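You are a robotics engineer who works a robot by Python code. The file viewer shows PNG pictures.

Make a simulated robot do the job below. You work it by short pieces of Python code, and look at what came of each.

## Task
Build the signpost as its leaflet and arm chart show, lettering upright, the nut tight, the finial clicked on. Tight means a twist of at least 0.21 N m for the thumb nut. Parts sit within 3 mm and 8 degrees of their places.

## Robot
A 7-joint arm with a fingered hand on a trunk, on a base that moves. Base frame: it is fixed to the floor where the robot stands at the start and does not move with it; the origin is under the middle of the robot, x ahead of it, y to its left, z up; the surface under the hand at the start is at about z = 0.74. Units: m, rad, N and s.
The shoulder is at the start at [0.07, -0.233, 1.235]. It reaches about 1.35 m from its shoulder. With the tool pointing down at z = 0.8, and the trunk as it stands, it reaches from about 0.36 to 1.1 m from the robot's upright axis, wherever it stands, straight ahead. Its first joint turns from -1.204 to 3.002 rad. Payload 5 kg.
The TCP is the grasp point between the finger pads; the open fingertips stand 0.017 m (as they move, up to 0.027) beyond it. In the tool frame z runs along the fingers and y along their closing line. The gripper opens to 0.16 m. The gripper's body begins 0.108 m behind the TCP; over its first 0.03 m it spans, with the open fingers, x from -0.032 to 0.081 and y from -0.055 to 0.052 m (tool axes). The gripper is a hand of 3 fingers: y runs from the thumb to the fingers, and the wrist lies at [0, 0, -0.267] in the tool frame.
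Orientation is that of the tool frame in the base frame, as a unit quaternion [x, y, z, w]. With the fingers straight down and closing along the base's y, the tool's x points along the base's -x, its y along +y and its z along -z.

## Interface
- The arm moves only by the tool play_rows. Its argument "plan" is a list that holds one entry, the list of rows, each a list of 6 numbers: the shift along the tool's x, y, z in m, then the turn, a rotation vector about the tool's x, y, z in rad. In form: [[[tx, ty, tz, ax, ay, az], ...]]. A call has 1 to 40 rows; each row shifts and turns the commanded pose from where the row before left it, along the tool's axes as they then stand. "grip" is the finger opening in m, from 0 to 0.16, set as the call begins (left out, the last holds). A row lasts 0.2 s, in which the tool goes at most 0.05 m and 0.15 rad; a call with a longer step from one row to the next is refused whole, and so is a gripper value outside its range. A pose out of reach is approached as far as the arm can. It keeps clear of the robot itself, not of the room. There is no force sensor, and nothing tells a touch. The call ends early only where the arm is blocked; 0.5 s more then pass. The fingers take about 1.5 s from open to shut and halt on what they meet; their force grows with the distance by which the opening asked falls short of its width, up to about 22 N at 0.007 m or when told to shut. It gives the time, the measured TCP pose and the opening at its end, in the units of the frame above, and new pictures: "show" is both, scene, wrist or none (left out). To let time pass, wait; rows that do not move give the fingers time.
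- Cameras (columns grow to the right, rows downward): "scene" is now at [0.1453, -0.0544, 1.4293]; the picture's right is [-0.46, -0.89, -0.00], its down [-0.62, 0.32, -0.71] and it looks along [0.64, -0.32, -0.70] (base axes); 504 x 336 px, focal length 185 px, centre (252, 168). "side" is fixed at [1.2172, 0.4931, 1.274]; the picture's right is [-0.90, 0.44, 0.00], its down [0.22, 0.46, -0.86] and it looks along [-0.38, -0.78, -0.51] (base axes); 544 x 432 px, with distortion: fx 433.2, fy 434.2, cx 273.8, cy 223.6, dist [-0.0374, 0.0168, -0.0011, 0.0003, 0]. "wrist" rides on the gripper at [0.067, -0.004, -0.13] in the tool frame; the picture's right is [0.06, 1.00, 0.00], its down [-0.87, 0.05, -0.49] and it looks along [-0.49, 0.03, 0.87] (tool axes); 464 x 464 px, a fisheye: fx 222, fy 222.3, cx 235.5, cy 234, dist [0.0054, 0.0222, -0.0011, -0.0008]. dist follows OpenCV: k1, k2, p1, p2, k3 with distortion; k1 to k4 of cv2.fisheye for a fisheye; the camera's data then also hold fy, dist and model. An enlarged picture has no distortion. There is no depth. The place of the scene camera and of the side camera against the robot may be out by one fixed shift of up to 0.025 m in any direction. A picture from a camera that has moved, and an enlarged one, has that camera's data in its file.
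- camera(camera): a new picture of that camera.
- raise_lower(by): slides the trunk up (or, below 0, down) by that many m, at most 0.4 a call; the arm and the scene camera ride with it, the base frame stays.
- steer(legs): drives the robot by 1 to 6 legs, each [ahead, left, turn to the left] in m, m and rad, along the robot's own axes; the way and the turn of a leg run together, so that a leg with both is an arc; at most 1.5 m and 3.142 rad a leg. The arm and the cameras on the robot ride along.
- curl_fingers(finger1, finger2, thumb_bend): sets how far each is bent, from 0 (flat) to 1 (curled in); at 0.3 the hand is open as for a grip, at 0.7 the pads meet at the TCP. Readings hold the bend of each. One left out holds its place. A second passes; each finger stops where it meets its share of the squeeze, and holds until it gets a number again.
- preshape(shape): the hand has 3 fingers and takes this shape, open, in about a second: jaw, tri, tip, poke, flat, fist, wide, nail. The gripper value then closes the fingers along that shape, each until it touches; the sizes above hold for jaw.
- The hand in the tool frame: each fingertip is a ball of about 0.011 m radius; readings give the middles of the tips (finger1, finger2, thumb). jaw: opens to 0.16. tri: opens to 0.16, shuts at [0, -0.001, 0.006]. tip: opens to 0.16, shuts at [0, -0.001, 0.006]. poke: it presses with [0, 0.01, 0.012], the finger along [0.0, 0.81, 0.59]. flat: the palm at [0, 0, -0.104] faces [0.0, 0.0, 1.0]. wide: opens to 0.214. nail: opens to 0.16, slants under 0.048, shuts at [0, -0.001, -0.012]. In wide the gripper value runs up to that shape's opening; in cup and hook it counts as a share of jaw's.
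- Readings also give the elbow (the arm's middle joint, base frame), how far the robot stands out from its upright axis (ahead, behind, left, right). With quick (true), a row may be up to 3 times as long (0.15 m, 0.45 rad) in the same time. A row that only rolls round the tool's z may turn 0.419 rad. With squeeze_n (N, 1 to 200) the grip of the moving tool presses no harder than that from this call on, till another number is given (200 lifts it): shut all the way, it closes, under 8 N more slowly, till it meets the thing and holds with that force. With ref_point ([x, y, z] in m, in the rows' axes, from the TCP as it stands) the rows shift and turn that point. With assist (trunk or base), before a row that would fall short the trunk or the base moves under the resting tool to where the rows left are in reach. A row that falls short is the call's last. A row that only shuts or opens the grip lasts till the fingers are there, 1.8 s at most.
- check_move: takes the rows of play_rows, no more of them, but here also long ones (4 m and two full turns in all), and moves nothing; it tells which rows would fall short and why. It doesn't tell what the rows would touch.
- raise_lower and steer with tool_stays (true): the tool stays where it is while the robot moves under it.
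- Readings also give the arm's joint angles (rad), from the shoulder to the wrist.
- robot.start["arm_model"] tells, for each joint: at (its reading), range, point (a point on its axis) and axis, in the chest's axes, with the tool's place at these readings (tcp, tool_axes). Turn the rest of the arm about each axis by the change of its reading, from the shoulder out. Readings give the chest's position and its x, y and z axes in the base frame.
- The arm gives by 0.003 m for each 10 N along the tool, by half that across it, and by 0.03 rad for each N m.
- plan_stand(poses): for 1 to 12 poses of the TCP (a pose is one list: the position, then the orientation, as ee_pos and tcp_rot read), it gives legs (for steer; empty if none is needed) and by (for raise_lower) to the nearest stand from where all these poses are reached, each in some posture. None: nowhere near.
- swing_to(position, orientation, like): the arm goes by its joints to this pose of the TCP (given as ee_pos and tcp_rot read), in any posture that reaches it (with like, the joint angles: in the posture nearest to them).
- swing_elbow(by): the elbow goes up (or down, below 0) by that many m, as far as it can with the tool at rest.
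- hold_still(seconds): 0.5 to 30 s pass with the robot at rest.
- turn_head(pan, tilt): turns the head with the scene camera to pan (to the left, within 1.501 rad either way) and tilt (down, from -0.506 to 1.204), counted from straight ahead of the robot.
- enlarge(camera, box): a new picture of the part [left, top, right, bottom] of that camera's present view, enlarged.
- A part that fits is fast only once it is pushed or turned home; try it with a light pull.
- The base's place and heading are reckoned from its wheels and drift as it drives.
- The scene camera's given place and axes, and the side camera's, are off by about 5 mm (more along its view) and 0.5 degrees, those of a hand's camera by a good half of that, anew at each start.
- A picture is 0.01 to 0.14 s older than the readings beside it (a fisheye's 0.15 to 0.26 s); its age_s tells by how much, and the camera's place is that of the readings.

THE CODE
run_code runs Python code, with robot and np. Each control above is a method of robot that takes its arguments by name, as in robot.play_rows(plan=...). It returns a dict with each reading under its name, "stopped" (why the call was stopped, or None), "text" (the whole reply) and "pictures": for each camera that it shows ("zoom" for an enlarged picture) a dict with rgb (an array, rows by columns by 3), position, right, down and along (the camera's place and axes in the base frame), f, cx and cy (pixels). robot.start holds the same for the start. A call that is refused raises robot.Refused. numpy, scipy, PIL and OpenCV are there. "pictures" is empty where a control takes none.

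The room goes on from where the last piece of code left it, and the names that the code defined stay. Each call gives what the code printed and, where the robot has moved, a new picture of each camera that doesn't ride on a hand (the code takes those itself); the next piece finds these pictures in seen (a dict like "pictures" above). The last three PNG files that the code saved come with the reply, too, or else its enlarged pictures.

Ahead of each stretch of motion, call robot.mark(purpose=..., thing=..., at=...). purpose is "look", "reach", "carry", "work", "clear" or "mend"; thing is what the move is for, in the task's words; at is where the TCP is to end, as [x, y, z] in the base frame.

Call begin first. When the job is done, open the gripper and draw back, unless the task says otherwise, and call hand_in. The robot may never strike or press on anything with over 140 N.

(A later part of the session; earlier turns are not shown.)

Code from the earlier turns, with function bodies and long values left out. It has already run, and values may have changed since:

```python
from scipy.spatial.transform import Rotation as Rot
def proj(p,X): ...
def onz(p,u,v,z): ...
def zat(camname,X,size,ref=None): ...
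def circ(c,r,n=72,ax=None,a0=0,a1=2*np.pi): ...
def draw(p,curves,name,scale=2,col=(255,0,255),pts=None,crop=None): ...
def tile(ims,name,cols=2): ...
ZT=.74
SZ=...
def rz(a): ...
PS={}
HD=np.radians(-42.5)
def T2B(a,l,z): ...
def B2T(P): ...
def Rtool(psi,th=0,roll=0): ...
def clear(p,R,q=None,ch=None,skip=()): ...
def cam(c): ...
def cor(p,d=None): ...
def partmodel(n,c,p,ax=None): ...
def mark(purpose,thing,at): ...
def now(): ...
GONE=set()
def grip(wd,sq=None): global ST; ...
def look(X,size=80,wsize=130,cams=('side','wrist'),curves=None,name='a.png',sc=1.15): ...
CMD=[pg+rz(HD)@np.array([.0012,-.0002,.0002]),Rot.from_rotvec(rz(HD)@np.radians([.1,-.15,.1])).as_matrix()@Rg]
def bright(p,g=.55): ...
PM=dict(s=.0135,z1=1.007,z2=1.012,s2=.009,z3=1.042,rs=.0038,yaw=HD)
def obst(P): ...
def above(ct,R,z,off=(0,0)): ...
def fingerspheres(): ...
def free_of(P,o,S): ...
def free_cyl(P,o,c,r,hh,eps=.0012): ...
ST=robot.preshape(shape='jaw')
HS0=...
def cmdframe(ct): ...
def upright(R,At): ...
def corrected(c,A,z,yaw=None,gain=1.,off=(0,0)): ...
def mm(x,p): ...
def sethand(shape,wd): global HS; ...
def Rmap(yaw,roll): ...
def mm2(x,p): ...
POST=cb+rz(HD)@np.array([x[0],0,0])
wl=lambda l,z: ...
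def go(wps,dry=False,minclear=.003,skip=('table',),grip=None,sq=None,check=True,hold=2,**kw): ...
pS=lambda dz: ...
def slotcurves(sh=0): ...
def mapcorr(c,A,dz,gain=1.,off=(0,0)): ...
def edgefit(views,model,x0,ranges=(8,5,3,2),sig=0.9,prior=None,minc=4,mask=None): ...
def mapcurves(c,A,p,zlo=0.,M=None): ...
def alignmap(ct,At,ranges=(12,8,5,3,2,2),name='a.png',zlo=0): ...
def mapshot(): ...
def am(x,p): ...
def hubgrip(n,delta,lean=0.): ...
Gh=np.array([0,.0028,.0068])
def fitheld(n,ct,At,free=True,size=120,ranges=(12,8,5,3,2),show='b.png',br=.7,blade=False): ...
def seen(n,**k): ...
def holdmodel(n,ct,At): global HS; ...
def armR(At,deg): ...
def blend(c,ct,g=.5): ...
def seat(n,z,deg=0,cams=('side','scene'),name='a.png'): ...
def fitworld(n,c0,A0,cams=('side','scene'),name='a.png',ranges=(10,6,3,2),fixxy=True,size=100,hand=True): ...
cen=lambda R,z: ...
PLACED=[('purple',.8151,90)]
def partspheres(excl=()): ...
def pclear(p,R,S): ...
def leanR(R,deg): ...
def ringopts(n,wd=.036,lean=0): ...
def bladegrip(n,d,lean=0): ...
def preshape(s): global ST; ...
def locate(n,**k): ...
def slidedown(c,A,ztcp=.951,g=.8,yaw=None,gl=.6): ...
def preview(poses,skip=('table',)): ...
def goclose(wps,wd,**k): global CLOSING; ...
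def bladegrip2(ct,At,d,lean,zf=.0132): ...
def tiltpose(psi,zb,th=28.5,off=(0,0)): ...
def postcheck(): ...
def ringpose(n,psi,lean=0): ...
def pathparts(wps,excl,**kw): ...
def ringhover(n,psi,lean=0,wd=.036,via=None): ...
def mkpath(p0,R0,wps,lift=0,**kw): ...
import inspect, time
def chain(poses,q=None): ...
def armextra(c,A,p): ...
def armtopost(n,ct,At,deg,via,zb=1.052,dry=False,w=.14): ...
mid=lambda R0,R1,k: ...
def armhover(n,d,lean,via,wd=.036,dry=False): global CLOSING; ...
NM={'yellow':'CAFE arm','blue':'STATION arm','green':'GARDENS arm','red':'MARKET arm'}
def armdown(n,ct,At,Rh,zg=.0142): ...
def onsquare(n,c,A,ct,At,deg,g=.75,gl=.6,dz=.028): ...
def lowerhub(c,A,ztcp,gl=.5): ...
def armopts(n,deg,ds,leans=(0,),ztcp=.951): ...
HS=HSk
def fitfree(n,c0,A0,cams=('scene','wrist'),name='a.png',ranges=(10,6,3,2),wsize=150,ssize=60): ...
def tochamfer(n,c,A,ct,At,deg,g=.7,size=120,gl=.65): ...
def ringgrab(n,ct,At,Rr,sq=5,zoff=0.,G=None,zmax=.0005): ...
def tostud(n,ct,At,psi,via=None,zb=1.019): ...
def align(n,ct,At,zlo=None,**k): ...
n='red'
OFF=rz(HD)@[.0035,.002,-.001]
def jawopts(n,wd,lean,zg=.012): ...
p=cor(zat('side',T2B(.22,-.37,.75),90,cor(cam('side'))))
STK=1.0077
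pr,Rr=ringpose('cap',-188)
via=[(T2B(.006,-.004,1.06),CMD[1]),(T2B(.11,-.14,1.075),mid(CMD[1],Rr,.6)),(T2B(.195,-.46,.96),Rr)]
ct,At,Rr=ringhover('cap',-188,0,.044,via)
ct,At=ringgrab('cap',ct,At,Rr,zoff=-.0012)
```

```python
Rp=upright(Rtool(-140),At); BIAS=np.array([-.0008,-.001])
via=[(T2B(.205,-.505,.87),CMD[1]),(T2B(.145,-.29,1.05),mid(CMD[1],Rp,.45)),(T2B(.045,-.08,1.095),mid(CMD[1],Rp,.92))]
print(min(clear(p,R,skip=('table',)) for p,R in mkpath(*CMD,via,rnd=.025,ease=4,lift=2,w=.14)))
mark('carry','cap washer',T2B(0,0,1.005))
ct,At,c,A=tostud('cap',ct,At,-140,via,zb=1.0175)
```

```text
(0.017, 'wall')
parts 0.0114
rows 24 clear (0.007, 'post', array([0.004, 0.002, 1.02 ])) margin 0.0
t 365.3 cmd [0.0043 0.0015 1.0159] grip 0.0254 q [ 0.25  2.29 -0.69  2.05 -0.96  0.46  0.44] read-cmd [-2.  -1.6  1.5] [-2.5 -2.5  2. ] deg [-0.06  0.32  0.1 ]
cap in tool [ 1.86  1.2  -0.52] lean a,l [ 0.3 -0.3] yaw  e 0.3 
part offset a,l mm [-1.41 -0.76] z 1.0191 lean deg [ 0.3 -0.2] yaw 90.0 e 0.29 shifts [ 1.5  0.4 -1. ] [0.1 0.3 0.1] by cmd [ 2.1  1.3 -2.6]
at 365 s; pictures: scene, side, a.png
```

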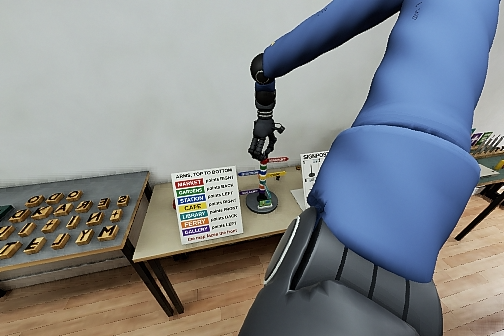

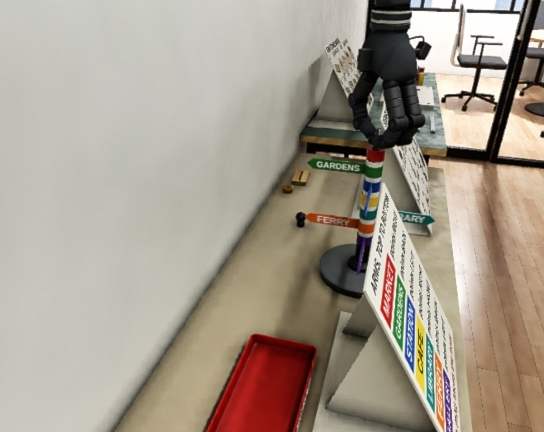

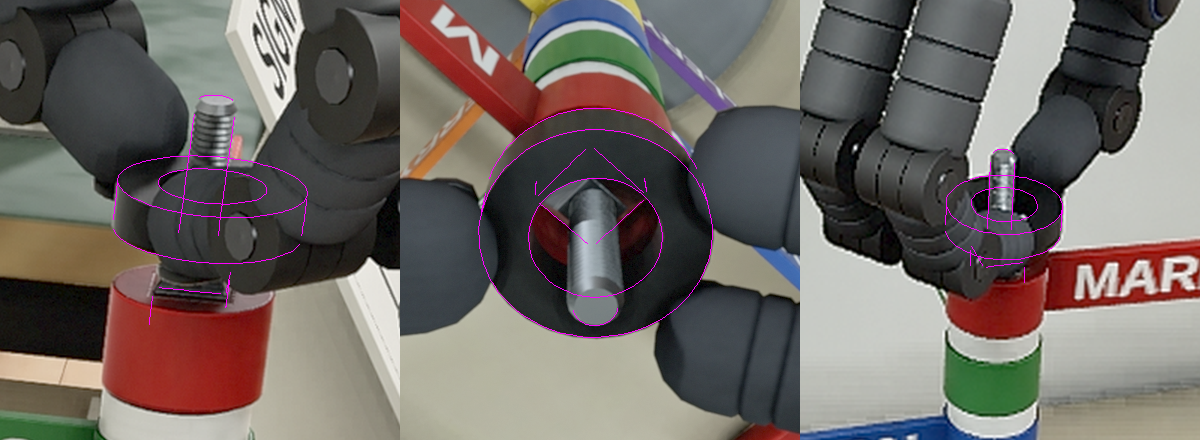

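```python
pA,RA=corrected(c,A,1.015,None,gain=.3,off=B2T(c)[:2]*.25); pB=pA.copy(); pB[2]=CMD[0][2]-(c[2]-STK)-.0003
go([(pA,RA),(pB,RA)],v=.004,w=.02,ease=0,rnd=0,skip=('table','post'),hold=0)
ct,At=fitheld('cap',ct,At,ranges=(8,5,3,2),show=None); c,A=align('cap',ct,At)
```

```text
rows 3 clear (0.07, 'chart', array([0.005, 0.002, 1.004])) margin 0.28
t 366.2 cmd [0.0053 0.0021 1.0043] grip 0.0255 q [ 0.25  2.28 -0.69  2.04 -0.96  0.44  0.44] read-cmd [-0.9 -2.9  4.2] [-0.8 -2.5  3.8] deg [-0.02  0.31  0.23]
cap in tool [ 1.88  1.3  -0.77] lean a,l [ 0.8 -0.1] yaw  e 0.29 
part offset a,l mm [ 1.45 -0.13] z 1.0094 lean deg [0.8 0.1] yaw 90.1 e 0.24 shifts [ 0.7 -1.  -0.2] [0.1 0.1 0.1] by cmd [ 3.1  1.9 -4.4]
at 366 s; pictures: scene, side, a.png
```

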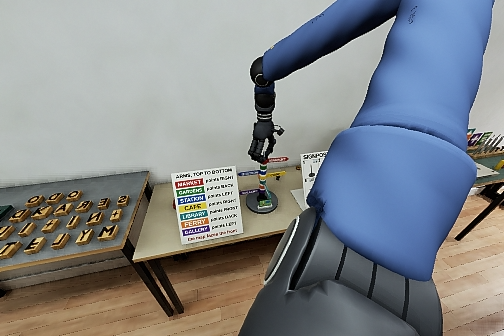

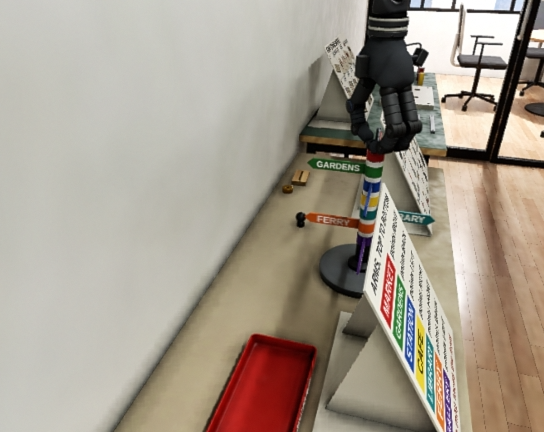

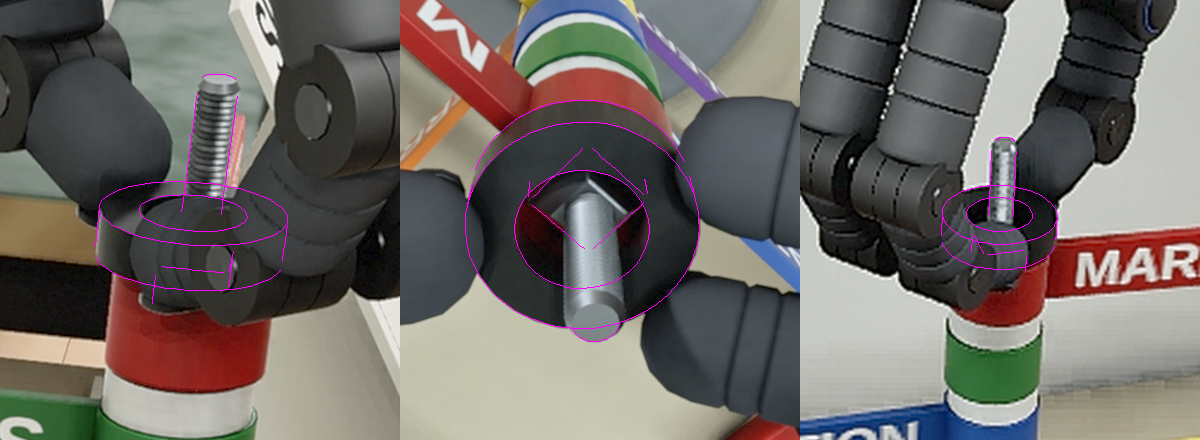

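```python
go([(CMD[0]+rz(HD)@[-.0011,0,-.0016],CMD[1])],v=.004,ease=0,rnd=0,skip=('table','post'),hold=0)
mark('clear','cap washer',CMD[0])
grip(.046); sethand('nail',.046); time.sleep(.3)
c,A,e=fitfree('cap',T2B(0,0,STK),np.eye(3),cams=('side','scene','wrist'),wsize=120)
```

```text
rows 1 clear (0.07, 'chart', array([0.004, 0.002, 1.003])) margin 0.3
t 366.9 cmd [0.0042 0.0021 1.0027] grip 0.0255 q [ 0.25  2.28 -0.7   2.05 -0.96  0.44  0.44] read-cmd [-1.4 -3.8  4.5] [-0.3 -3.9  4.3] deg [0.02 0.37 0.17]
t 368.2 grip 0.0469 bend [0.63, 0.63, 0.47] tips [[15.3, 32.9, -11.2], [-15.0, 33.1, -10.6], [-0.4, -35.1, -13.0]] tcp [ 0.0028 -0.0019  1.0072] None
cap at [ 0.0002 -0.0005  1.0072] mid [ 0.0002 -0.0007  1.0117] lean [ 0.4 -2.5] e 0.27 wshift [ 0.1 -1.4  0.6]
at 368 s; pictures: scene, side
```

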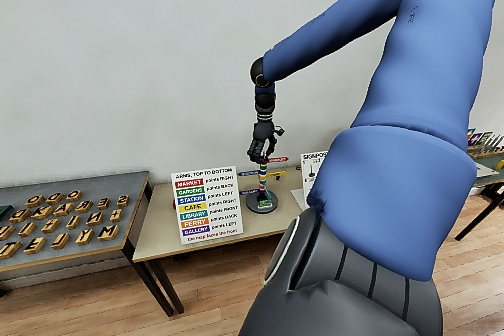

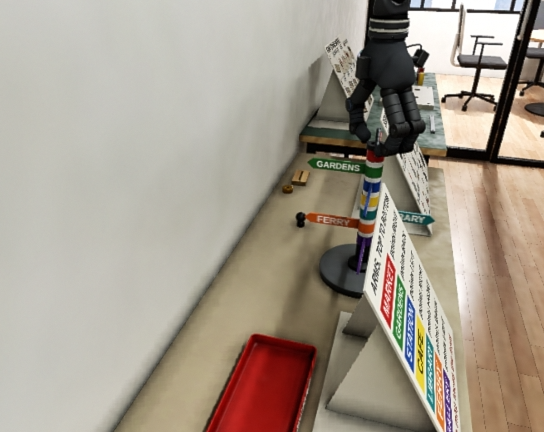

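```python
STK=1.0165
ps_=cor(zat('side',T2B(.22,-.37,.75),90,cor(cam('side'))))
HC=np.array([B2T(onz(ps_,u/1.6,v/1.6,ZT+.013)) for u,v in [(365,344),(497,357),(535,250),(410,239)]]); print(HC.round(4), [B2T(onz(ps_,u/1.6,v/1.6,ZT)).round(4) for u,v in [(367,386),(494,400)]])
c,A=fitworld('nut',PS['nut'],np.eye(3),cams=('side','scene'),fixxy=False,size=70)
def holderd(P):
    o=HC[:,:2].mean(0); ex=HC[0,:2]-HC[1,:2]; wx=np.linalg.norm(ex)/2; ex/=2*wx; ey=np.array([-ex[1],ex[0]]); wy=abs((HC[0,:2]-HC[3,:2])@ey)/2
    Q=np.c_[np.abs((P[:,:2]-o)@ex)-wx,np.abs((P[:,:2]-o)@ey)-wy,P[:,2]-(ZT+.0135)]
    return np.linalg.norm(np.maximum(Q,0),axis=1)
print(HS0.round(3))
sethand('nail',.036)
for lean in (5,6.5,8):
  for psi in (-175,-170,-165,-160,-155,-150):
    pr,Rr=ringpose('nut',psi,lean); pr=pr-[0,0,.0012]
    P=B2T(pr+HS[:,:3]@Rr.T); dw=obst(P)['wall']-HS[:,3]
    print(lean,psi,'holder',round((holderd(P)-HS[:,3]).min()*1000,1),'wall',round(dw.min()*1000,1),HS[dw.argmin()].round(3))
```

```text
[[ 0.2389 -0.3613  0.7527]
 [ 0.1995 -0.3641  0.7527]
 [ 0.2058 -0.4438  0.7527]
 [ 0.245  -0.4405  0.7527]] [array([ 0.2376, -0.3601,  0.7397]), array([ 0.1993, -0.3619,  0.7397])]
nut at [ 0.2391 -0.3159  0.7399] lean [ 0.1 -0. ] yaw 42.1 e 0.39
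[[ 0.    -0.022 -0.135  0.034]
 [ 0.    -0.022 -0.16   0.034]
 [ 0.     0.    -0.135  0.034]
 [ 0.     0.    -0.16   0.034]
 [ 0.     0.022 -0.135  0.034]
 [ 0.     0.022 -0.16   0.034]
 [-0.022 -0.045 -0.114  0.012]
 [ 0.022 -0.045 -0.114  0.012]
 [-0.022  0.045 -0.114  0.012]
 [ 0.022  0.045 -0.114  0.012]
 [-0.025 -0.02  -0.112  0.01 ]
 [-0.025  0.    -0.112  0.01 ]
 [-0.025  0.02  -0.112  0.01 ]
 [ 0.     0.    -0.2    0.034]
 [ 0.     0.    -0.225  0.04 ]
 [ 0.     0.    -0.267  0.044]
 [-0.041 -0.01  -0.125  0.009]
 [-0.041 -0.01  -0.143  0.009]
 [ 0.07  -0.004 -0.139  0.014]
 [ 0.045 -0.004 -0.14   0.008]]
5 -175 holder -7.0 wall 1.4 [-0.041 -0.01  -0.125  0.009]
5 -170 holder -3.4 wall 0.8 [-0.041 -0.01  -0.125  0.009]
5 -165 holder 0.9 wall 0.6 [-0.041 -0.01  -0.125  0.009]
5 -160 holder 5.2 wall 0.6 [-0.041 -0.01  -0.125  0.009]
5 -155 holder 9.6 wall -0.3 [-0.022 -0.045 -0.114  0.012]
5 -150 holder 12.3 wall -3.1 [-0.022 -0.045 -0.114  0.012]
6.5 -175 holder -6.7 wall 4.8 [-0.041 -0.01  -0.125  0.009]
6.5 -170 holder -3.4 wall 4.2 [-0.041 -0.01  -0.125  0.009]
6.5 -165 holder 0.8 wall 3.9 [-0.041 -0.01  -0.125  0.009]
6.5 -160 holder 5.1 wall 4.0 [-0.041 -0.01  -0.125  0.009]
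6.5 -155 holder 9.4 wall 2.8 [-0.022 -0.045 -0.114  0.012]
6.5 -150 holder 12.2 wall -1.4 [ 0.    -0.072 -0.06   0.013]
8 -175 holder -6.4 wall 8.2 [-0.041 -0.01  -0.125  0.009]
8 -170 holder -3.3 wall 7.6 [-0.041 -0.01  -0.125  0.009]
8 -165 holder 0.8 wall 7.3 [-0.041 -0.01  -0.125  0.009]
8 -160 holder 5.0 wall 7.4 [-0.041 -0.01  -0.125  0.009]
8 -155 holder 9.3 wall 5.8 [-0.022 -0.045 -0.114  0.012]
8 -150 holder 12.0 wall 0.3 [ 0.    -0.072 -0.06   0.013]
at 368 s; pictures: a.png
```

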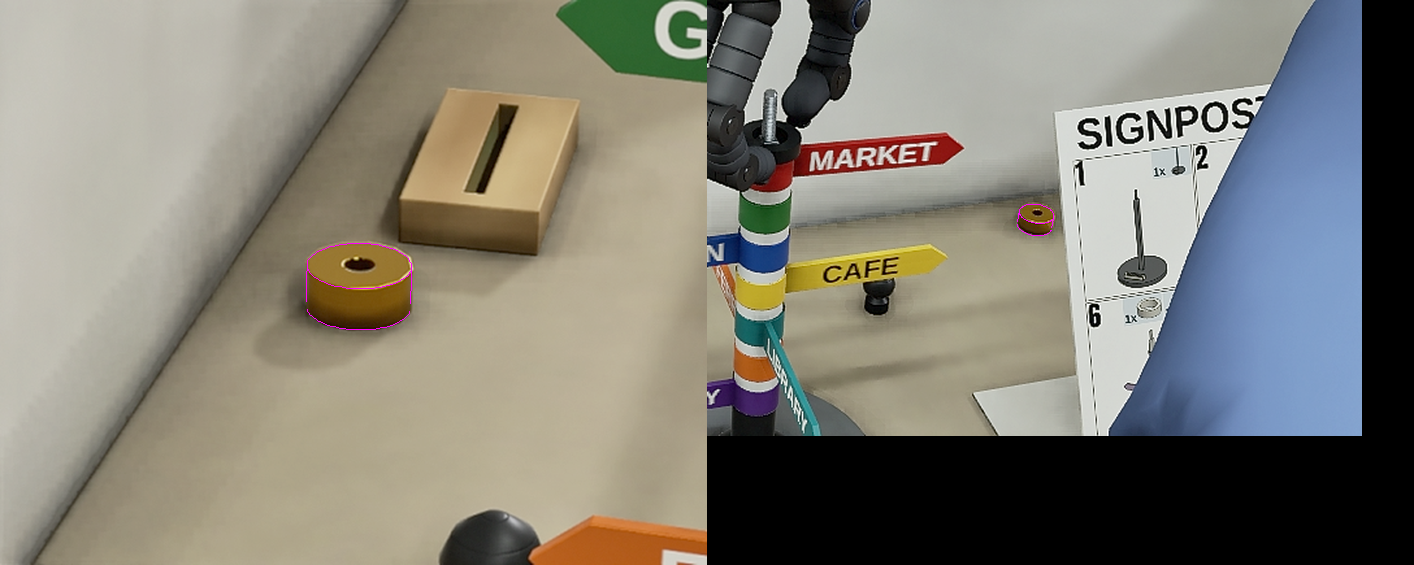

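```python
PS['nut']=T2B(.2391,-.3159,ZT)
pr,Rr=ringpose('nut',-158,7.5); pr=pr+rz(HD)@[-.001,.002,0]
f_=lambda a,z:pr+rz(HD)@[a,0,z]
wps=[(T2B(.004,.002,1.07),CMD[1]),(T2B(.11,-.13,1.075),mid(CMD[1],Rr,.7)),(T2B(.205,-.29,.95),Rr),(f_(-.008,.10),Rr),(f_(-.002,.035),Rr)]
sethand('nail',.047); print('parts',pathparts(wps[1:],('nut',)))
mark('reach','thumb nut',pr)
go(wps,v=.04,ease=3.5,minclear=.003,rnd=.02)
ct,At=locate('nut',show='b.png'); print(B2T(cmdframe(ct)),B2T(PS['nut']))
postcheck()
L=look(T2B(.24,-.32,.83),size=130,cams=('side',),sc=1.5)
```

```text
parts 0.0038
rows 20 clear (0.01, 'wall', array([ 0.237, -0.316,  0.782])) margin 0.22
t 372.8 cmd [ 0.2369 -0.3158  0.7777] grip 0.0475 q [ 0.29  1.86 -1.16  1.19 -0.7   0.48  0.18] read-cmd [-3.9 -2.5  3.6] [-2.8 -4.   3.3] deg [ 0.07  0.4  -0.  ]
nut in tool [-1.22  1.4  38.69] lean a,l [-0. -0.] yaw  e 0.55 
[ 0.2426 -0.314   0.7394] [ 0.2391 -0.3159  0.7397]
post moved mm [ 1.01 -0.19 -0.27] 0.42
at 373 s; pictures: scene, side, b.png, a.png
```

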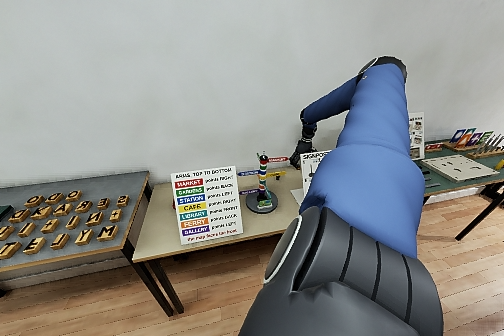

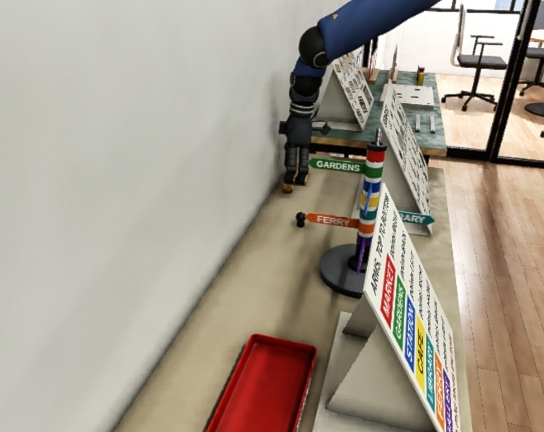

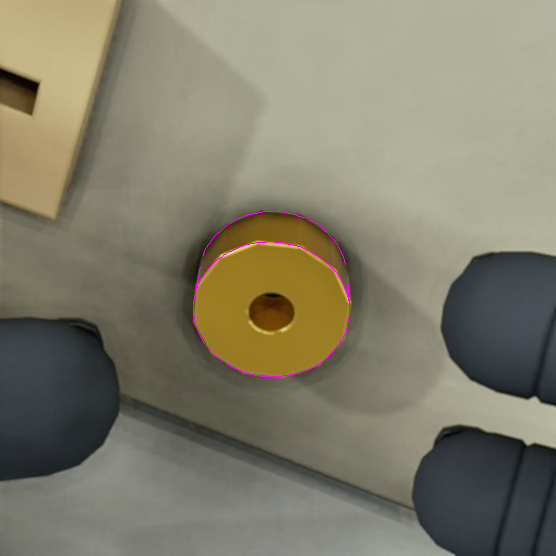

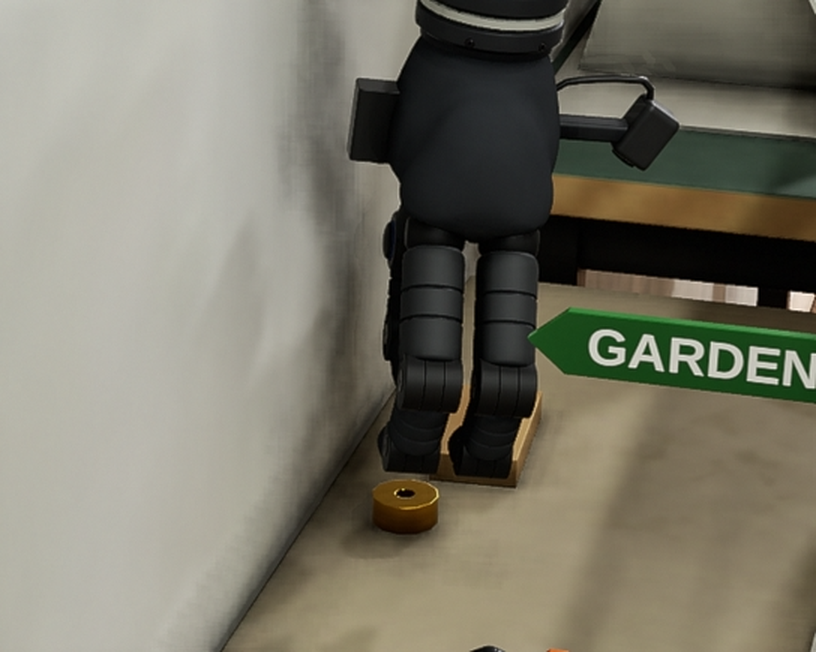

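```python
SZ['nut']=(.0143,.0125,.0041)
ct,At=fitheld('nut',ct,At,free=False,show='b.png',size=90,ranges=(6,3,2)); cw=cmdframe(ct); print(B2T(cw))
sethand('nail',.035)
def nailpts(wd):
    y=wd/2+.011; return np.array([[x+dx,s*(y+dy),z] for x,s,z in ((.015,1,-.0008),(-.015,1,-.0008),(0,-1,-.0021)) for dx in (-.007,.007) for dy in (-.007,.002)])
res=[]
for psi in (-162,-160,-158,-156):
  for th in (6,7,8,9,10):
    for roll in (0,-1,-2,-3,-4):
        R=Rtool(psi,th,roll); N=nailpts(.035)@R.T; zt=ZT-N[:,2].min()
        B=np.array([[.015,.0195,-.0115],[-.015,.0195,-.0115],[0,-.0235,-.0133]])@R.T
        cen=R@np.array([0,.0015,-.0105]); p=np.r_[PS['nut'][:2]-cen[:2],zt]
        P=B2T(p+HS[:,:3]@R.T); w_=(obst(P)['wall']-HS[:,3]).min(); h_=(holderd(P)-HS[:,3]).min()
        res.append((psi,th,roll,round(w_*1000,1),round(h_*1000,1),*((zt+B[:,2]-ZT)*1000).round(1)))
res=[r for r in res if r[3]>=4 and r[4]>=4]
for r in sorted(res,key=lambda r:max(r[5:])+.3*r[7])[:12]: print(np.array(r))
```

```text
nut in tool [-0.75  1.4  37.5 ] lean a,l [-0. -0.] yaw  e 0.63 
[ 0.242  -0.3142  0.7405]
[-160.     8.    -2.     4.1    4.9   11.5   15.7   13.9]
[-160.     9.    -4.     4.6    4.8   11.5   16.2   12.7]
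[-158.     9.    -4.     4.2    6.6   11.5   16.2   12.7]
[-160.     8.    -1.     4.8    5.    11.5   15.7   14.7]
[-158.     8.    -1.     4.7    6.7   11.5   15.7   14.7]
[-160.     9.    -3.     5.3    4.8   11.5   16.2   13.4]
[-158.     9.    -3.     4.9    6.6   11.5   16.2   13.4]
[-160.     8.     0.     5.5    5.2   11.6   15.7   15.4]
[-158.     8.     0.     5.4    6.9   11.6   15.7   15.4]
[-156.     8.     0.     4.2    8.6   11.6   15.7   15.4]
[-160.     9.    -2.     6.     4.8   11.6   16.3   14.2]
[-158.     9.    -2.     5.7    6.6   11.6   16.3   14.2]
at 373 s; pictures: b.png
```

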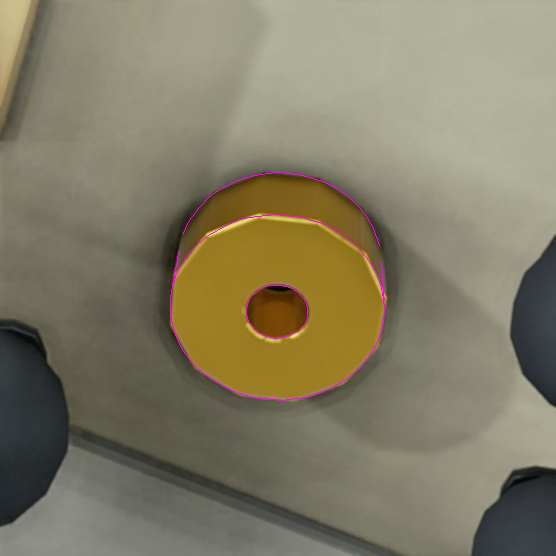

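```python
Rn=Rtool(-158.5,8.5,-2); Nn=nailpts(.035)@Rn.T; hz=-Nn[:,2].min(); cen=Rn@np.array([0,.0015,-.0105])
def nutgrab(cw): return np.r_[cw[:2]-cen[:2],cw[2]+hz]
cw[2]=ZT-.001; pn_=nutgrab(cw); print(B2T(pn_),hz)
go([(pn_+rz(HD)@[-.001,0,.013],Rn)],v=.008,w=.03,ease=2,rnd=0,hold=0,minclear=0,grip=.035)
p0,Rt=now()
ct,At=fitheld('nut',Rn.T@(cw-CMD[0]),Rt.T,free=False,show='b.png',ranges=(12,8,5,3,2)); cw=cmdframe(ct); print(B2T(cw),ST['fingertips'])
L=look(T2B(.24,-.32,.81),size=120,cams=('side',),sc=1.5)
```

```text
[ 0.2438 -0.3147  0.7404] 0.0017189789885196287
rows 6 clear (0.003, 'wall', array([ 0.243, -0.315,  0.755])) margin 0.72
t 374.6 cmd [ 0.2428 -0.3147  0.7534] grip 0.0345 q [ 0.32  1.81 -1.22  1.12 -0.64  0.57  0.18] read-cmd [-2.4 -1.9  1.9] [-2.7 -2.9  2.6] deg [-0.13  0.17 -0.04]
nut in tool [ 3.41 -0.94 11.85] lean a,l [-0. -0.] yaw  e 0.45 
[ 0.2415 -0.3157  0.7412] [[0.0149, 0.0276, -0.0113], [-0.0146, 0.0281, -0.0113], [0.0006, -0.0289, -0.0127]]
at 375 s; pictures: scene, side, b.png, a.png
```

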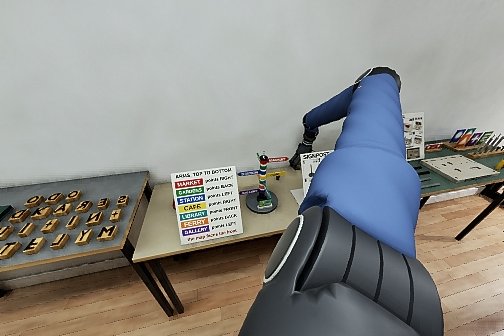

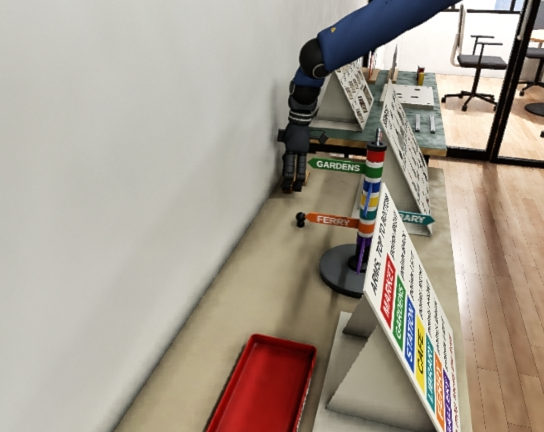

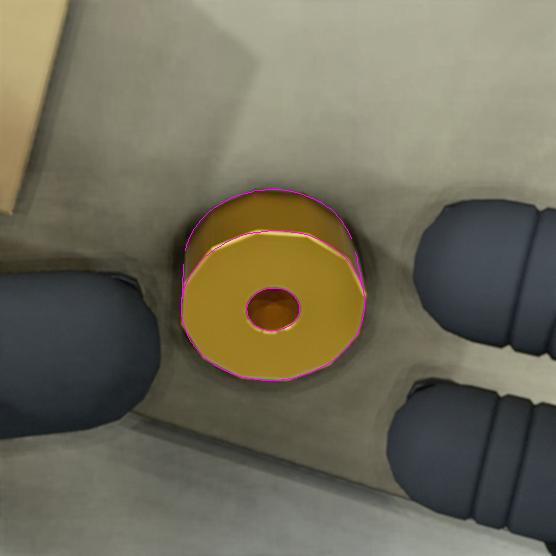

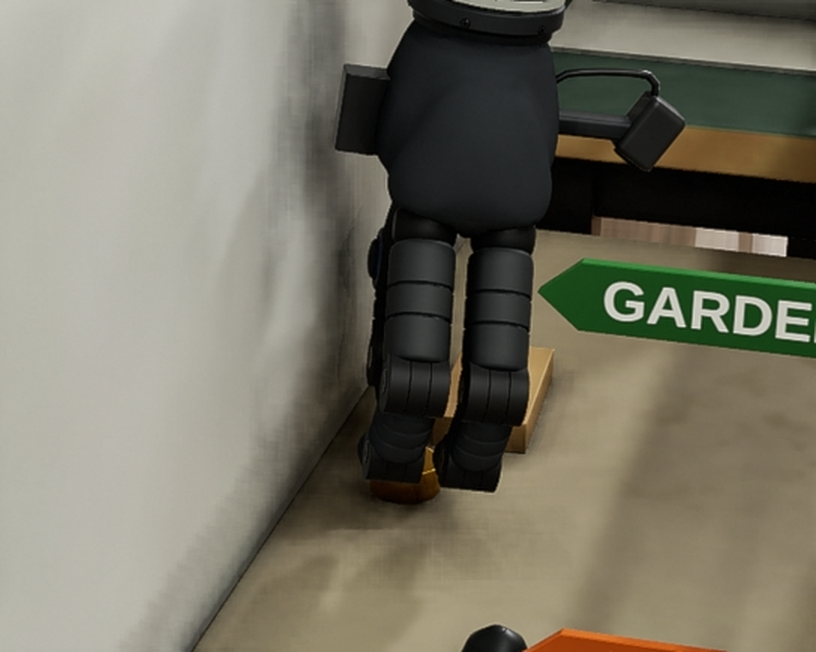

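```python
cw[2]=.7385; pn_=nutgrab(cw); print(B2T(pn_))
go([(pn_,Rn)],v=.006,ease=2,rnd=0,hold=0,minclear=0)
p0,Rt=now()
ct,At=fitheld('nut',Rn.T@(cw-CMD[0]),Rt.T,free=False,show='a.png',ranges=(12,8,5,3,2)); print(B2T(cmdframe(ct)),B2T(p0),ST['fingertips'])
assert abs(ct[0])<.003
grip(0,sq=6); GONE.add('nut'); sethand('nail',.022)
ct,At=fitheld('nut',ct,At,ranges=(16,10,6,3,2))
```

```text
[ 0.2434 -0.3162  0.7402]
rows 5 clear (0.002, 'wall', array([ 0.243, -0.316,  0.74 ])) margin 0.77
t 375.7 cmd [ 0.2434 -0.3162  0.7402] grip 0.0345 q [ 0.32  1.79 -1.22  1.09 -0.63  0.58  0.18] read-cmd [-2.4 -4.   2.4] [-2.9 -4.1  3.6] deg [-0.13  0.25  0.07]
nut in tool [1.97 3.09 0.57] lean a,l [-0. -0.] yaw  e 0.46 
[ 0.2405 -0.314   0.7395] [ 0.241  -0.3202  0.7426] [[0.0149, 0.0276, -0.0113], [-0.0146, 0.0281, -0.0113], [0.0006, -0.0289, -0.0127]]
t 377.2 grip 0.0187 bend [0.71, 0.71, 0.55] tips [[14.2, 19.3, -11.1], [-15.6, 18.6, -11.0], [0.6, -23.0, -13.1]] tcp [ 0.241  -0.3202  0.7429] None
nut in tool [ 1.75  0.79 -0.34] lean a,l [-0.7  0. ] yaw  e 0.45
at 377 s; pictures: scene, side, a.png, b.png
```

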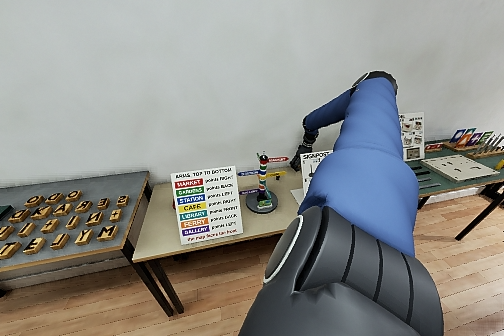

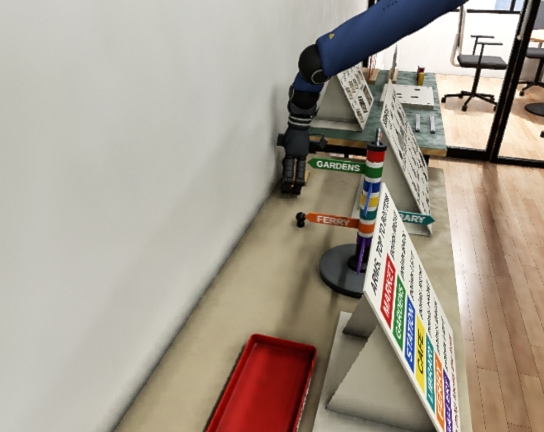

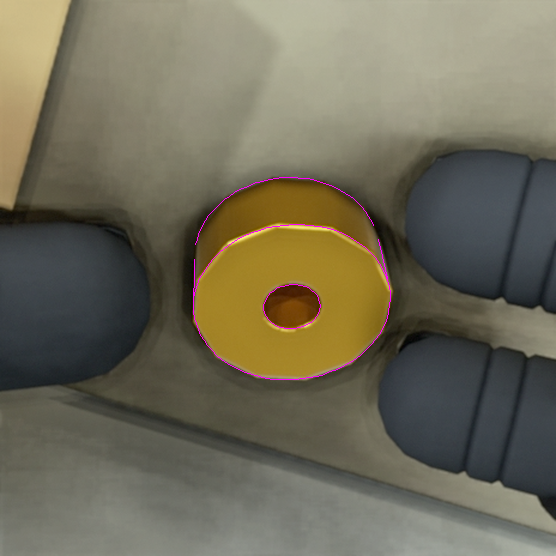

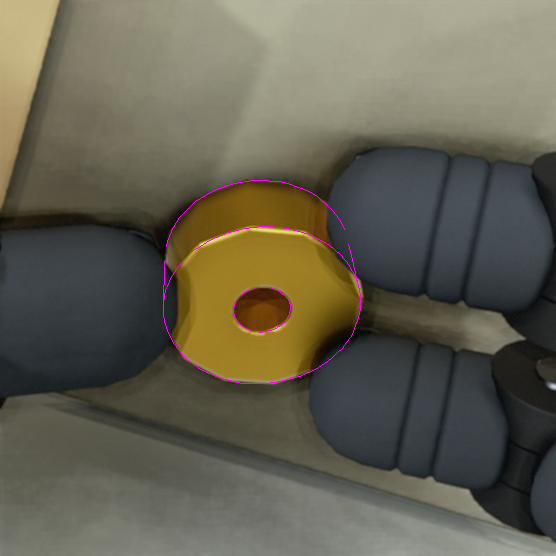

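```python
mark('carry','thumb nut',T2B(0,0,1.04))
go([(CMD[0]+rz(HD)@[-.006,.003,.026],Rn)],v=.008,ease=0,rnd=0,hold=0,minclear=0,lift=2)
ct,At=fitheld('nut',ct,At,ranges=(12,8,5,3,2),show='a.png')
time.sleep(1.2)
ct,At=fitheld('nut',ct,At,ranges=(8,5,3,2),show='b.png'); print(np.degrees(Rot.from_matrix(upright(Rtool(-158),At)@Rtool(-158).T).as_rotvec()))
```

```text
rows 4 clear (0.002, 'wall', array([ 0.243, -0.316,  0.748])) margin 0.74
t 378.5 cmd [ 0.2374 -0.3132  0.7662] grip 0.0181 q [ 0.33  1.84 -1.22  1.15 -0.64  0.57  0.19] read-cmd [-2.8 -2.5  4. ] [-3.3 -2.7  3.4] deg [-0.22  0.16 -0.09]
nut in tool [0.78 0.8  1.89] lean a,l [-0.4  0.3] yaw  e 0.47 
nut in tool [0.79 0.8  1.87] lean a,l [-0.5  0.5] yaw  e 0.49 
[-0.4633 -8.3226 -0.    ]
at 378 s; pictures: scene, side, a.png, b.png
```

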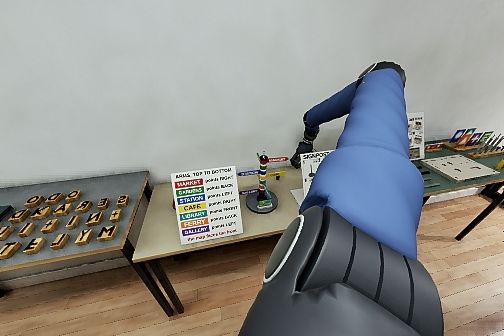

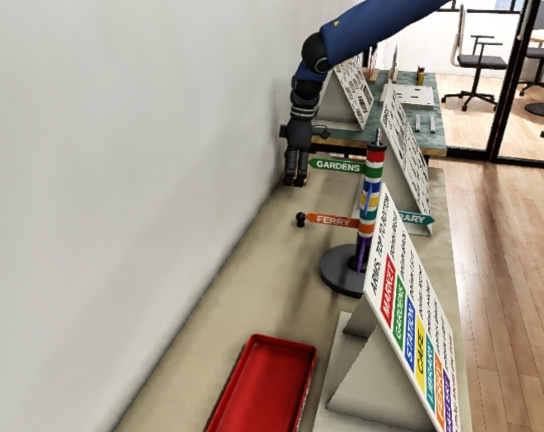

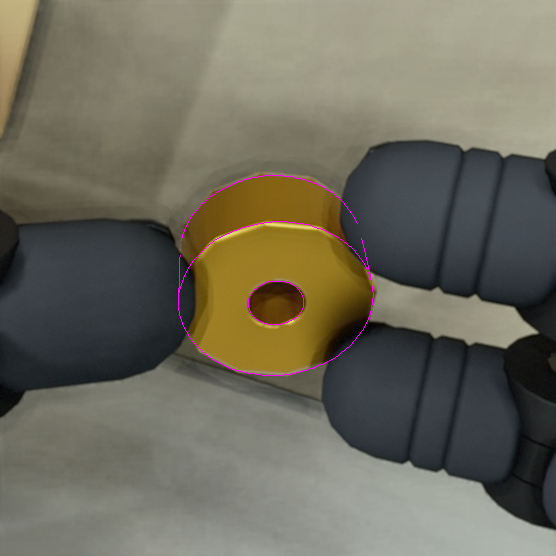

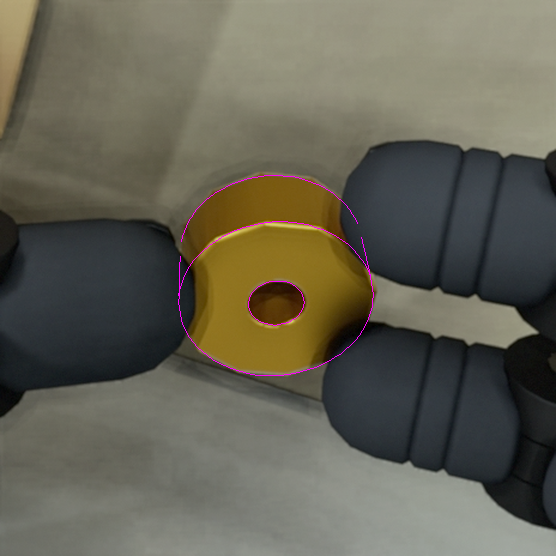

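```python
Rl=upright(CMD[1],At); tt=np.radians(196); Rp=rz(tt)@Rl
BIAS=np.array([-.0022,-.0015])
ab=lambda z:above(ct,Rp,z,-BIAS)
wps=[(T2B(.205,-.29,.87),rz(.25)@Rl),(T2B(.15,-.22,.99),rz(1.25)@Rl),(T2B(.09,-.12,1.075),rz(2.25)@Rl),(T2B(.03,-.04,1.09),rz(3.1)@Rl),(ab(1.072),Rp),(ab(1.048),Rp)]
sethand('nail',.022)
go(wps,rnd=.025,ease=4,w=.14,v=.035,dry=True)
poses=mkpath(*CMD,wps,rnd=.025,ease=4,w=.14,v=.035)
print([(clear(p,R,skip=('table',))) for p,R in poses]); q,e=chain(poses); print(q.round(2),e)
for r in ([0,0,.0005,0,0,.4],[.001,0,0,0,0,.4],[0,0,0,0.01,0,.4]):
    try: print(r,robot.check_move(plan=[[r]])['text'][:200])
    except Exception as ex: print(r,'refused',ex)
```

```text
rows 31 clear (0.01, 'wall', array([ 0.236, -0.312,  0.772])) margin 0.0
[(0.01, 'wall'), (0.013, 'wall'), (0.019, 'wall'), (0.024, 'wall'), (0.027, 'wall'), (0.027, 'wall'), (0.027, 'wall'), (0.028, 'wall'), (0.031, 'wall'), (0.034, 'wall'), (0.039, 'wall'), (0.045, 'wall'), (0.053, 'wall'), (0.063, 'wall'), (0.066, 'leaf'), (0.067, 'leaf'), (0.071, 'leaf'), (0.077, 'leaf'), (0.086, 'leaf'), (0.092, 'leaf'), (0.095, 'leaf'), (0.083, 'post'), (0.068, 'post'), (0.056, 'post'), (0.049, 'post'), (0.044, 'post'), (0.034, 'post'), (0.03, 'post'), (0.022, 'post'), (0.015, 'post'), (0.012, 'post')]
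[-0.09  2.55 -0.71  2.   -0.64  0.65 -2.57] 1.1767913216562577e-08
[0, 0, 0.0005, 0, 0, 0.4] every row is in reach
fingertips at the last pose, as now bent (base frame): [[0.703, -0.449, 0.78], [0.724, -0.47, 0.783], [0.685, -0.49, 0.78]]
[0.001, 0, 0, 0, 0, 0.4] every row is in reach
fingertips at the last pose, as now bent (base frame): [[0.702, -0.449, 0.78], [0.723, -0.469, 0.783], [0.684, -0.489, 0.78]]
[0, 0, 0, 0.01, 0, 0.4] every row is in reach
fingertips at the last pose, as now bent (base frame): [[0.703, -0.449, 0.78], [0.724, -0.47, 0.783], [0.685, -0.49, 0.78]]
at 378 s; pictures: scene, side
```

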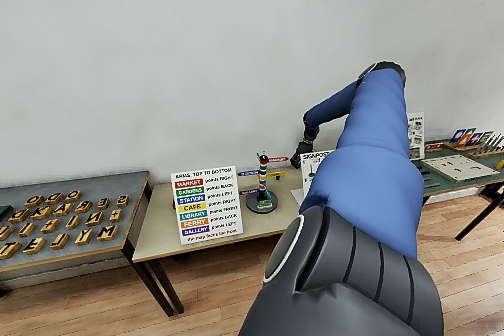

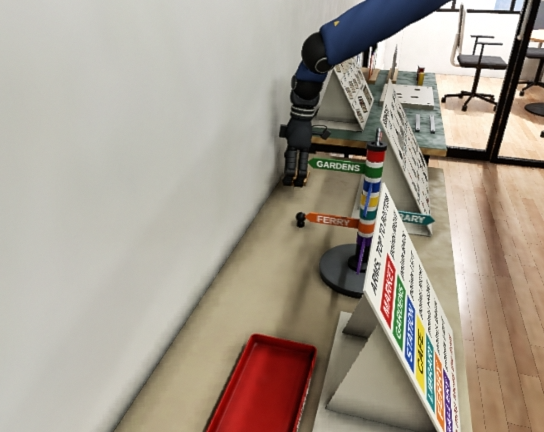

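```python
go(wps,rnd=.025,ease=4,w=.14,v=.035)
ct,At=fitheld('nut',ct,At,ranges=(8,5,3,2),show='b.png')
def studcurves(p,zlo=1.021):
    c=POST; a=np.arctan2(*(p['position']-c)[[1,0]]); out=[]
    for sg in (-1,1):
        e=np.array([np.cos(a+sg*np.pi/2),np.sin(a+sg*np.pi/2),0])*PM['rs']; out.append(np.linspace(c+e+[0,0,zlo],c+e+[0,0,PM['z3']-.002],24))
    out.append(circ(c+[0,0,PM['z3']],PM['rt'],30,None,a+np.pi-1.4,a+np.pi+1.4))
    return out
c=now()[0]+now()[1]@ct; A=now()[1]@At
L=look(T2B(0,0,1.043),size=91,wsize=100,cams=('side','wrist','scene'),curves=lambda p:studcurves(p)+partmodel('nut',c,p,A),sc=1.2); print(B2T(c),POST)
```

```text
rows 31 clear (0.01, 'wall', array([ 0.236, -0.312,  0.772])) margin 0.0
t 385.3 cmd [0.0012 0.0019 1.0499] grip 0.0181 q [ 0.05  2.43 -0.63  2.   -0.9   0.62 -2.64] read-cmd [-2.8 -1.5  4.4] [-1.2 -1.9  3.6] deg [ 0.03  0.89 -0.1 ]
nut in tool [1.88 0.91 1.64] lean a,l [-1.5 -3.3] yaw  e 0.76 
[0.0003 0.0006 1.0525] [ 0.7427 -0.082   0.    ]
at 385 s; pictures: scene, side, b.png, a.png
```

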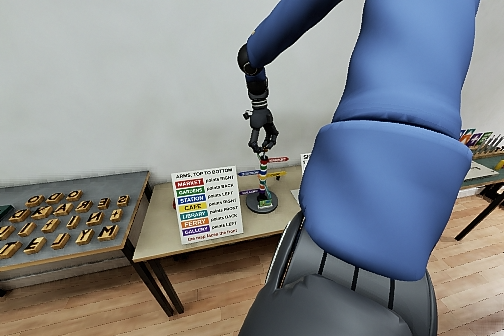

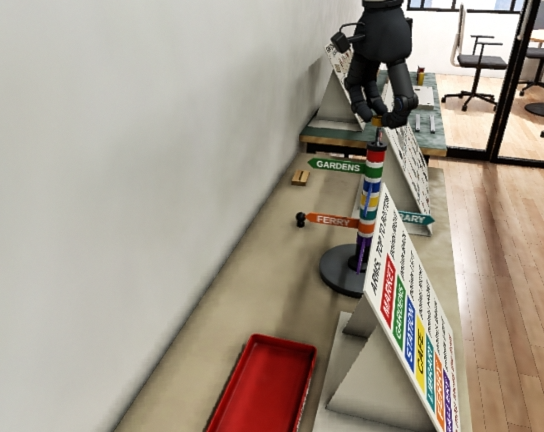

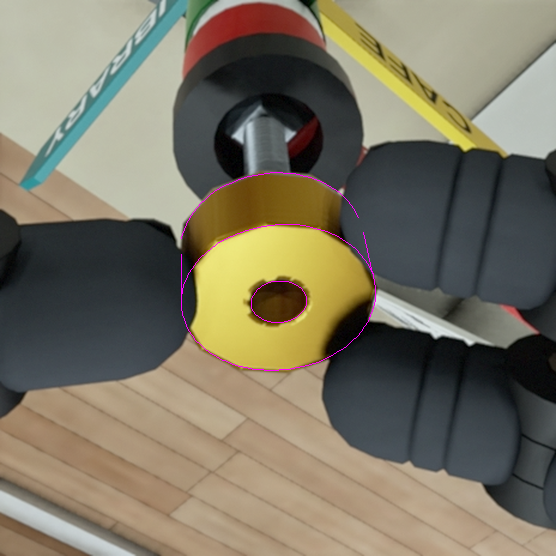

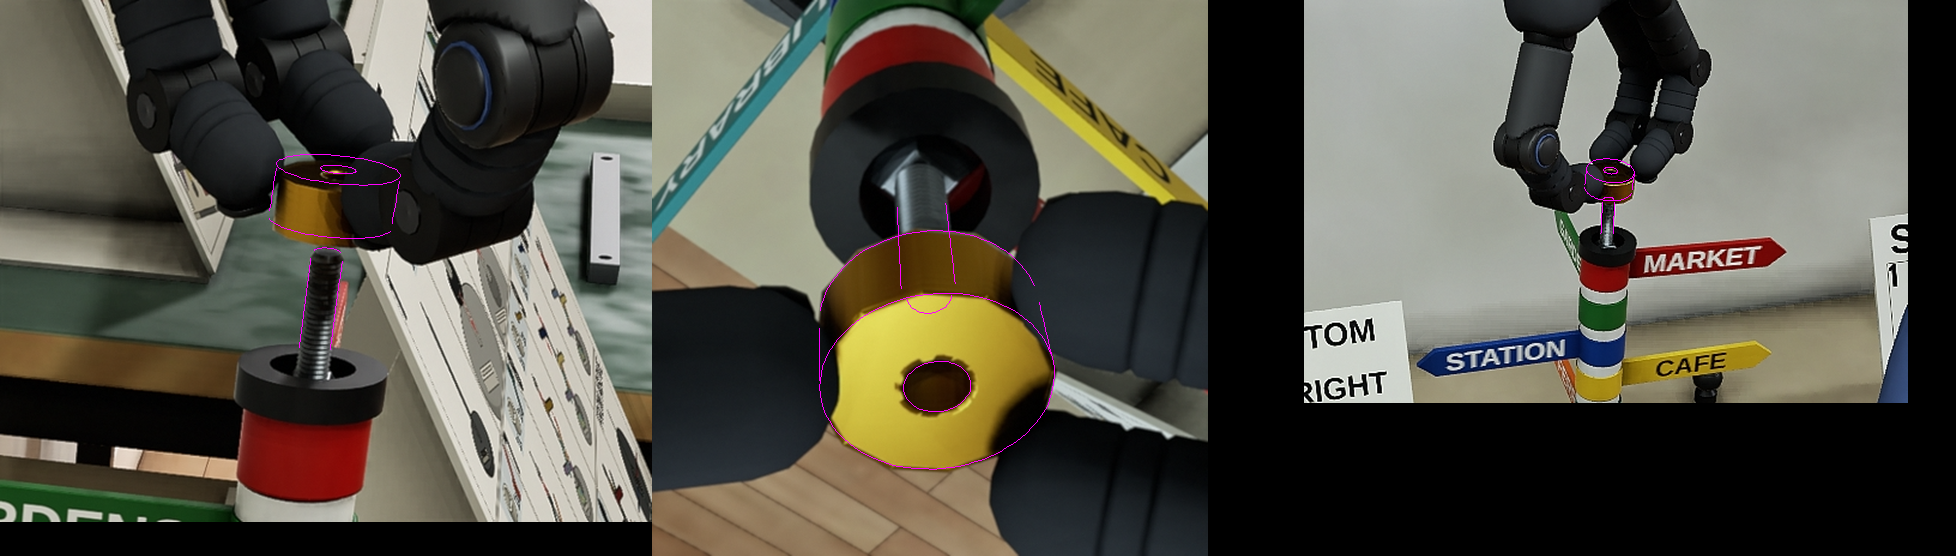

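```python
NUT=dict(R=.0146,h=.0125,ri=.0043)
def nutcurves(c,A,p,hole=True):
    R_,hh=NUT['R'],NUT['h']; d=A.T@(np.array(p['position'])-c); t=np.arange(13)*np.pi/6
    V=np.c_[R_*np.cos(t),R_*np.sin(t),0*t]; out=[]; tm=t[:12]+np.pi/12
    vis=d[0]*np.cos(tm)+d[1]*np.sin(tm)>R_*np.cos(np.pi/12)
    for k in range(12):
        seg=np.linspace(V[k]*.88+V[k+1]*.12,V[k]*.12+V[k+1]*.88,7)
        out.append(c+(seg+[0,0,hh])@A.T)
        out.append(c+seg@A.T)
        out.append(c+np.linspace(V[k]+[0,0,.0015],V[k]+[0,0,hh-.0015],7)@A.T)
    ok=np.concatenate([np.repeat([True,vis[k],vis[k]!=vis[k-1]],7) for k in range(12)])
    out.append(circ(c+A[:,2]*hh,NUT['ri'],24,A)); ok=np.r_[ok,np.full(24,hole)]
    return out,ok
CAP=[T2B(0.0002,-0.0005,1.0072),Rot.from_rotvec(rz(HD)@np.radians([2.5,.3,0])).as_matrix()]
def nutalign(c0,A0,cams=('side','wrist','scene'),ranges=(10,6,3,2),name='a.png',dims=False,tilt=.1,wfree=.002,fitcap=False,quiet=False,hole=True,V=None):
    FS=fingerspheres(); X=T2B(0,0,(c0[2]+1.028)/2)
    if V is None: V=[bright(cor(zat(cn,X,{'side':91,'wrist':100,'scene':84}[cn],cor(cam(cn)))),.75) for cn in cams]
    sh=lambda x,p:{'side':x[12:15],'wrist':x[6:9],'scene':x[9:12]}[p['cam']]
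    ps=lambda x:(c0+x[:3],Rot.from_rotvec([x[3],x[4],0]).as_matrix()@A0@rz(x[5]))
    R0_,h0=NUT['R'],NUT['h']
    capp=lambda x:(CAP[0]+x[17:20],Rot.from_rotvec([x[20],x[21],0]).as_matrix()@CAP[1])
    def parts(x,p):
        NUT.update(R=R0_+x[15],h=h0+x[16]); c,A=ps(x); cur,ok=nutcurves(c,A,p,hole); cc,Ac=capp(x)
        ref=studcurves(p)+partmodel('cap',cc,p,Ac); return cur,ok,ref
    def m(x,p):
        cur,ok,ref=parts(x,p); return [k+sh(x,p) for k in cur+ref]
    def mask(P,p,x):
        cur,ok,ref=parts(x,p); c,A=ps(x); P=P-sh(x,p); n0=len(ok)
        o=free_of(P,p['position'],FS); o[:n0]&=ok
        o[n0:]&=free_cyl(P[n0:],p['position'],c-[0,0,.0005],NUT['R']*1.02,NUT['h']+.001)
        n1=n0+78; o[n1:]&=free_cyl(P[n1:],p['position'],POST+[0,0,1.014],.0042,.032)
        if c[2]+NUT['h']<1.046: o[:n0]&=free_cyl(P[:n0],p['position'],POST+[0,0,c[2]+NUT['h']+.0002],.0042,1.046-c[2]-NUT['h'])
        return o
    pri=lambda x:np.r_[x[:3]/.01,x[3:5]/tilt,x[5]/.3,x[6:9]/wfree,x[9:12]/.0005,x[12:15]/.0002,x[15:17]/(.001 if dims else 1e-6),x[17:20]/(.001 if fitcap else .0001),x[20:22]/(.03 if fitcap else .003)]
    x,e,E=edgefit(V,m,np.zeros(22),ranges=ranges,prior=pri,mask=mask); c,A=ps(x)
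    if name:
        ims=[]
        for p in V:
            u,v=proj(p,X)[0]; sc={'side':1.8,'wrist':1.1,'scene':3.2}[p['cam']]; cur=m(x,p); ok=mask(np.vstack(cur),p,x); k=0; cu=[]
            for q in cur:
                o=ok[k:k+len(q)]; k+=len(q)
                if o.sum()>=2 and (o.all() or len(q)<10): cu.append(q[o])
                elif o.sum()>=2: cu+=[q[i:i+2] for i in range(len(q)-1) if o[i] and o[i+1]]
            ims.append(draw(p,cu,None,sc,crop=(u*sc-250,v*sc-255,u*sc+250,v*sc+255) if p['cam']!='wrist' else (5,0,505,510)))
        tile(ims,name,len(ims))
    if fitcap: CAP[:]=capp(x)
    if not dims: NUT.update(R=R0_,h=h0)
    off=B2T(c); yaw=np.degrees(np.arctan2(A[1,0],A[0,0])-HD)
    if not quiet: print('nut a,l mm',(off[:2]*1000).round(2),'z',off[2].round(4),'lean',np.degrees(A[:,2]@rz(HD))[:2].round(1),'yaw',round(yaw,1),'e',round(e,2),'sh w,sc,si',(x[6:15].reshape(3,3)@rz(HD)*1000).round(1).tolist(),NUT if dims else '',B2T(CAP[0]) if fitcap else '')
    return c,A,e,x,V
p0,Rt=now(); c0=p0+Rt@ct-[0,0,.0012]; out=[]; V=None
for y in (0,7.5,15,22.5):
    r_=nutalign(c0,rz(HD+np.radians(y)),name=None,V=V); V=r_[4]; out.append(r_)
c,A,e,x,V=min(out,key=lambda o:o[2])
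c,A,e,x,V=nutalign(c,A,ranges=(8,4,3,2,1.5),dims=True,fitcap=True,V=V)
```

```text
nut a,l mm [-0.27 -0.22] z 1.0506 lean [-1.9 -2.4] yaw -8.8 e 0.32 sh w,sc,si [[-0.0, 0.1, 0.7], [0.1, 0.1, 0.2], [-0.0, -0.0, -0.0]]  
nut a,l mm [-0.24 -0.1 ] z 1.0507 lean [-2.  -2.3] yaw 9.0 e 0.35 sh w,sc,si [[0.0, 0.1, 0.7], [0.1, 0.1, 0.2], [-0.0, -0.0, -0.0]]  
nut a,l mm [-0.46 -0.16] z 1.0505 lean [-1.7 -2.9] yaw 19.0 e 0.3 sh w,sc,si [[-0.0, 0.0, 0.5], [0.1, 0.1, 0.2], [-0.0, -0.0, -0.0]]  
nut a,l mm [-0.43 -0.23] z 1.0505 lean [-1.8 -2.6] yaw 19.2 e 0.31 sh w,sc,si [[-0.0, 0.0, 0.5], [0.1, 0.1, 0.2], [-0.0, -0.0, -0.0]]  
nut a,l mm [-0.6  0.2] z 1.0506 lean [-2.  -3.5] yaw 18.8 e 0.27 sh w,sc,si [[0.2, -0.2, 0.0], [0.1, 0.1, 0.2], [0.1, 0.0, -0.2]] {'R': np.float64(0.014762199003965512), 'h': np.float64(0.012974829059895754), 'ri': 0.0043} [-0.0003 -0.0004  1.0075]
at 385 s; pictures: a.png
```

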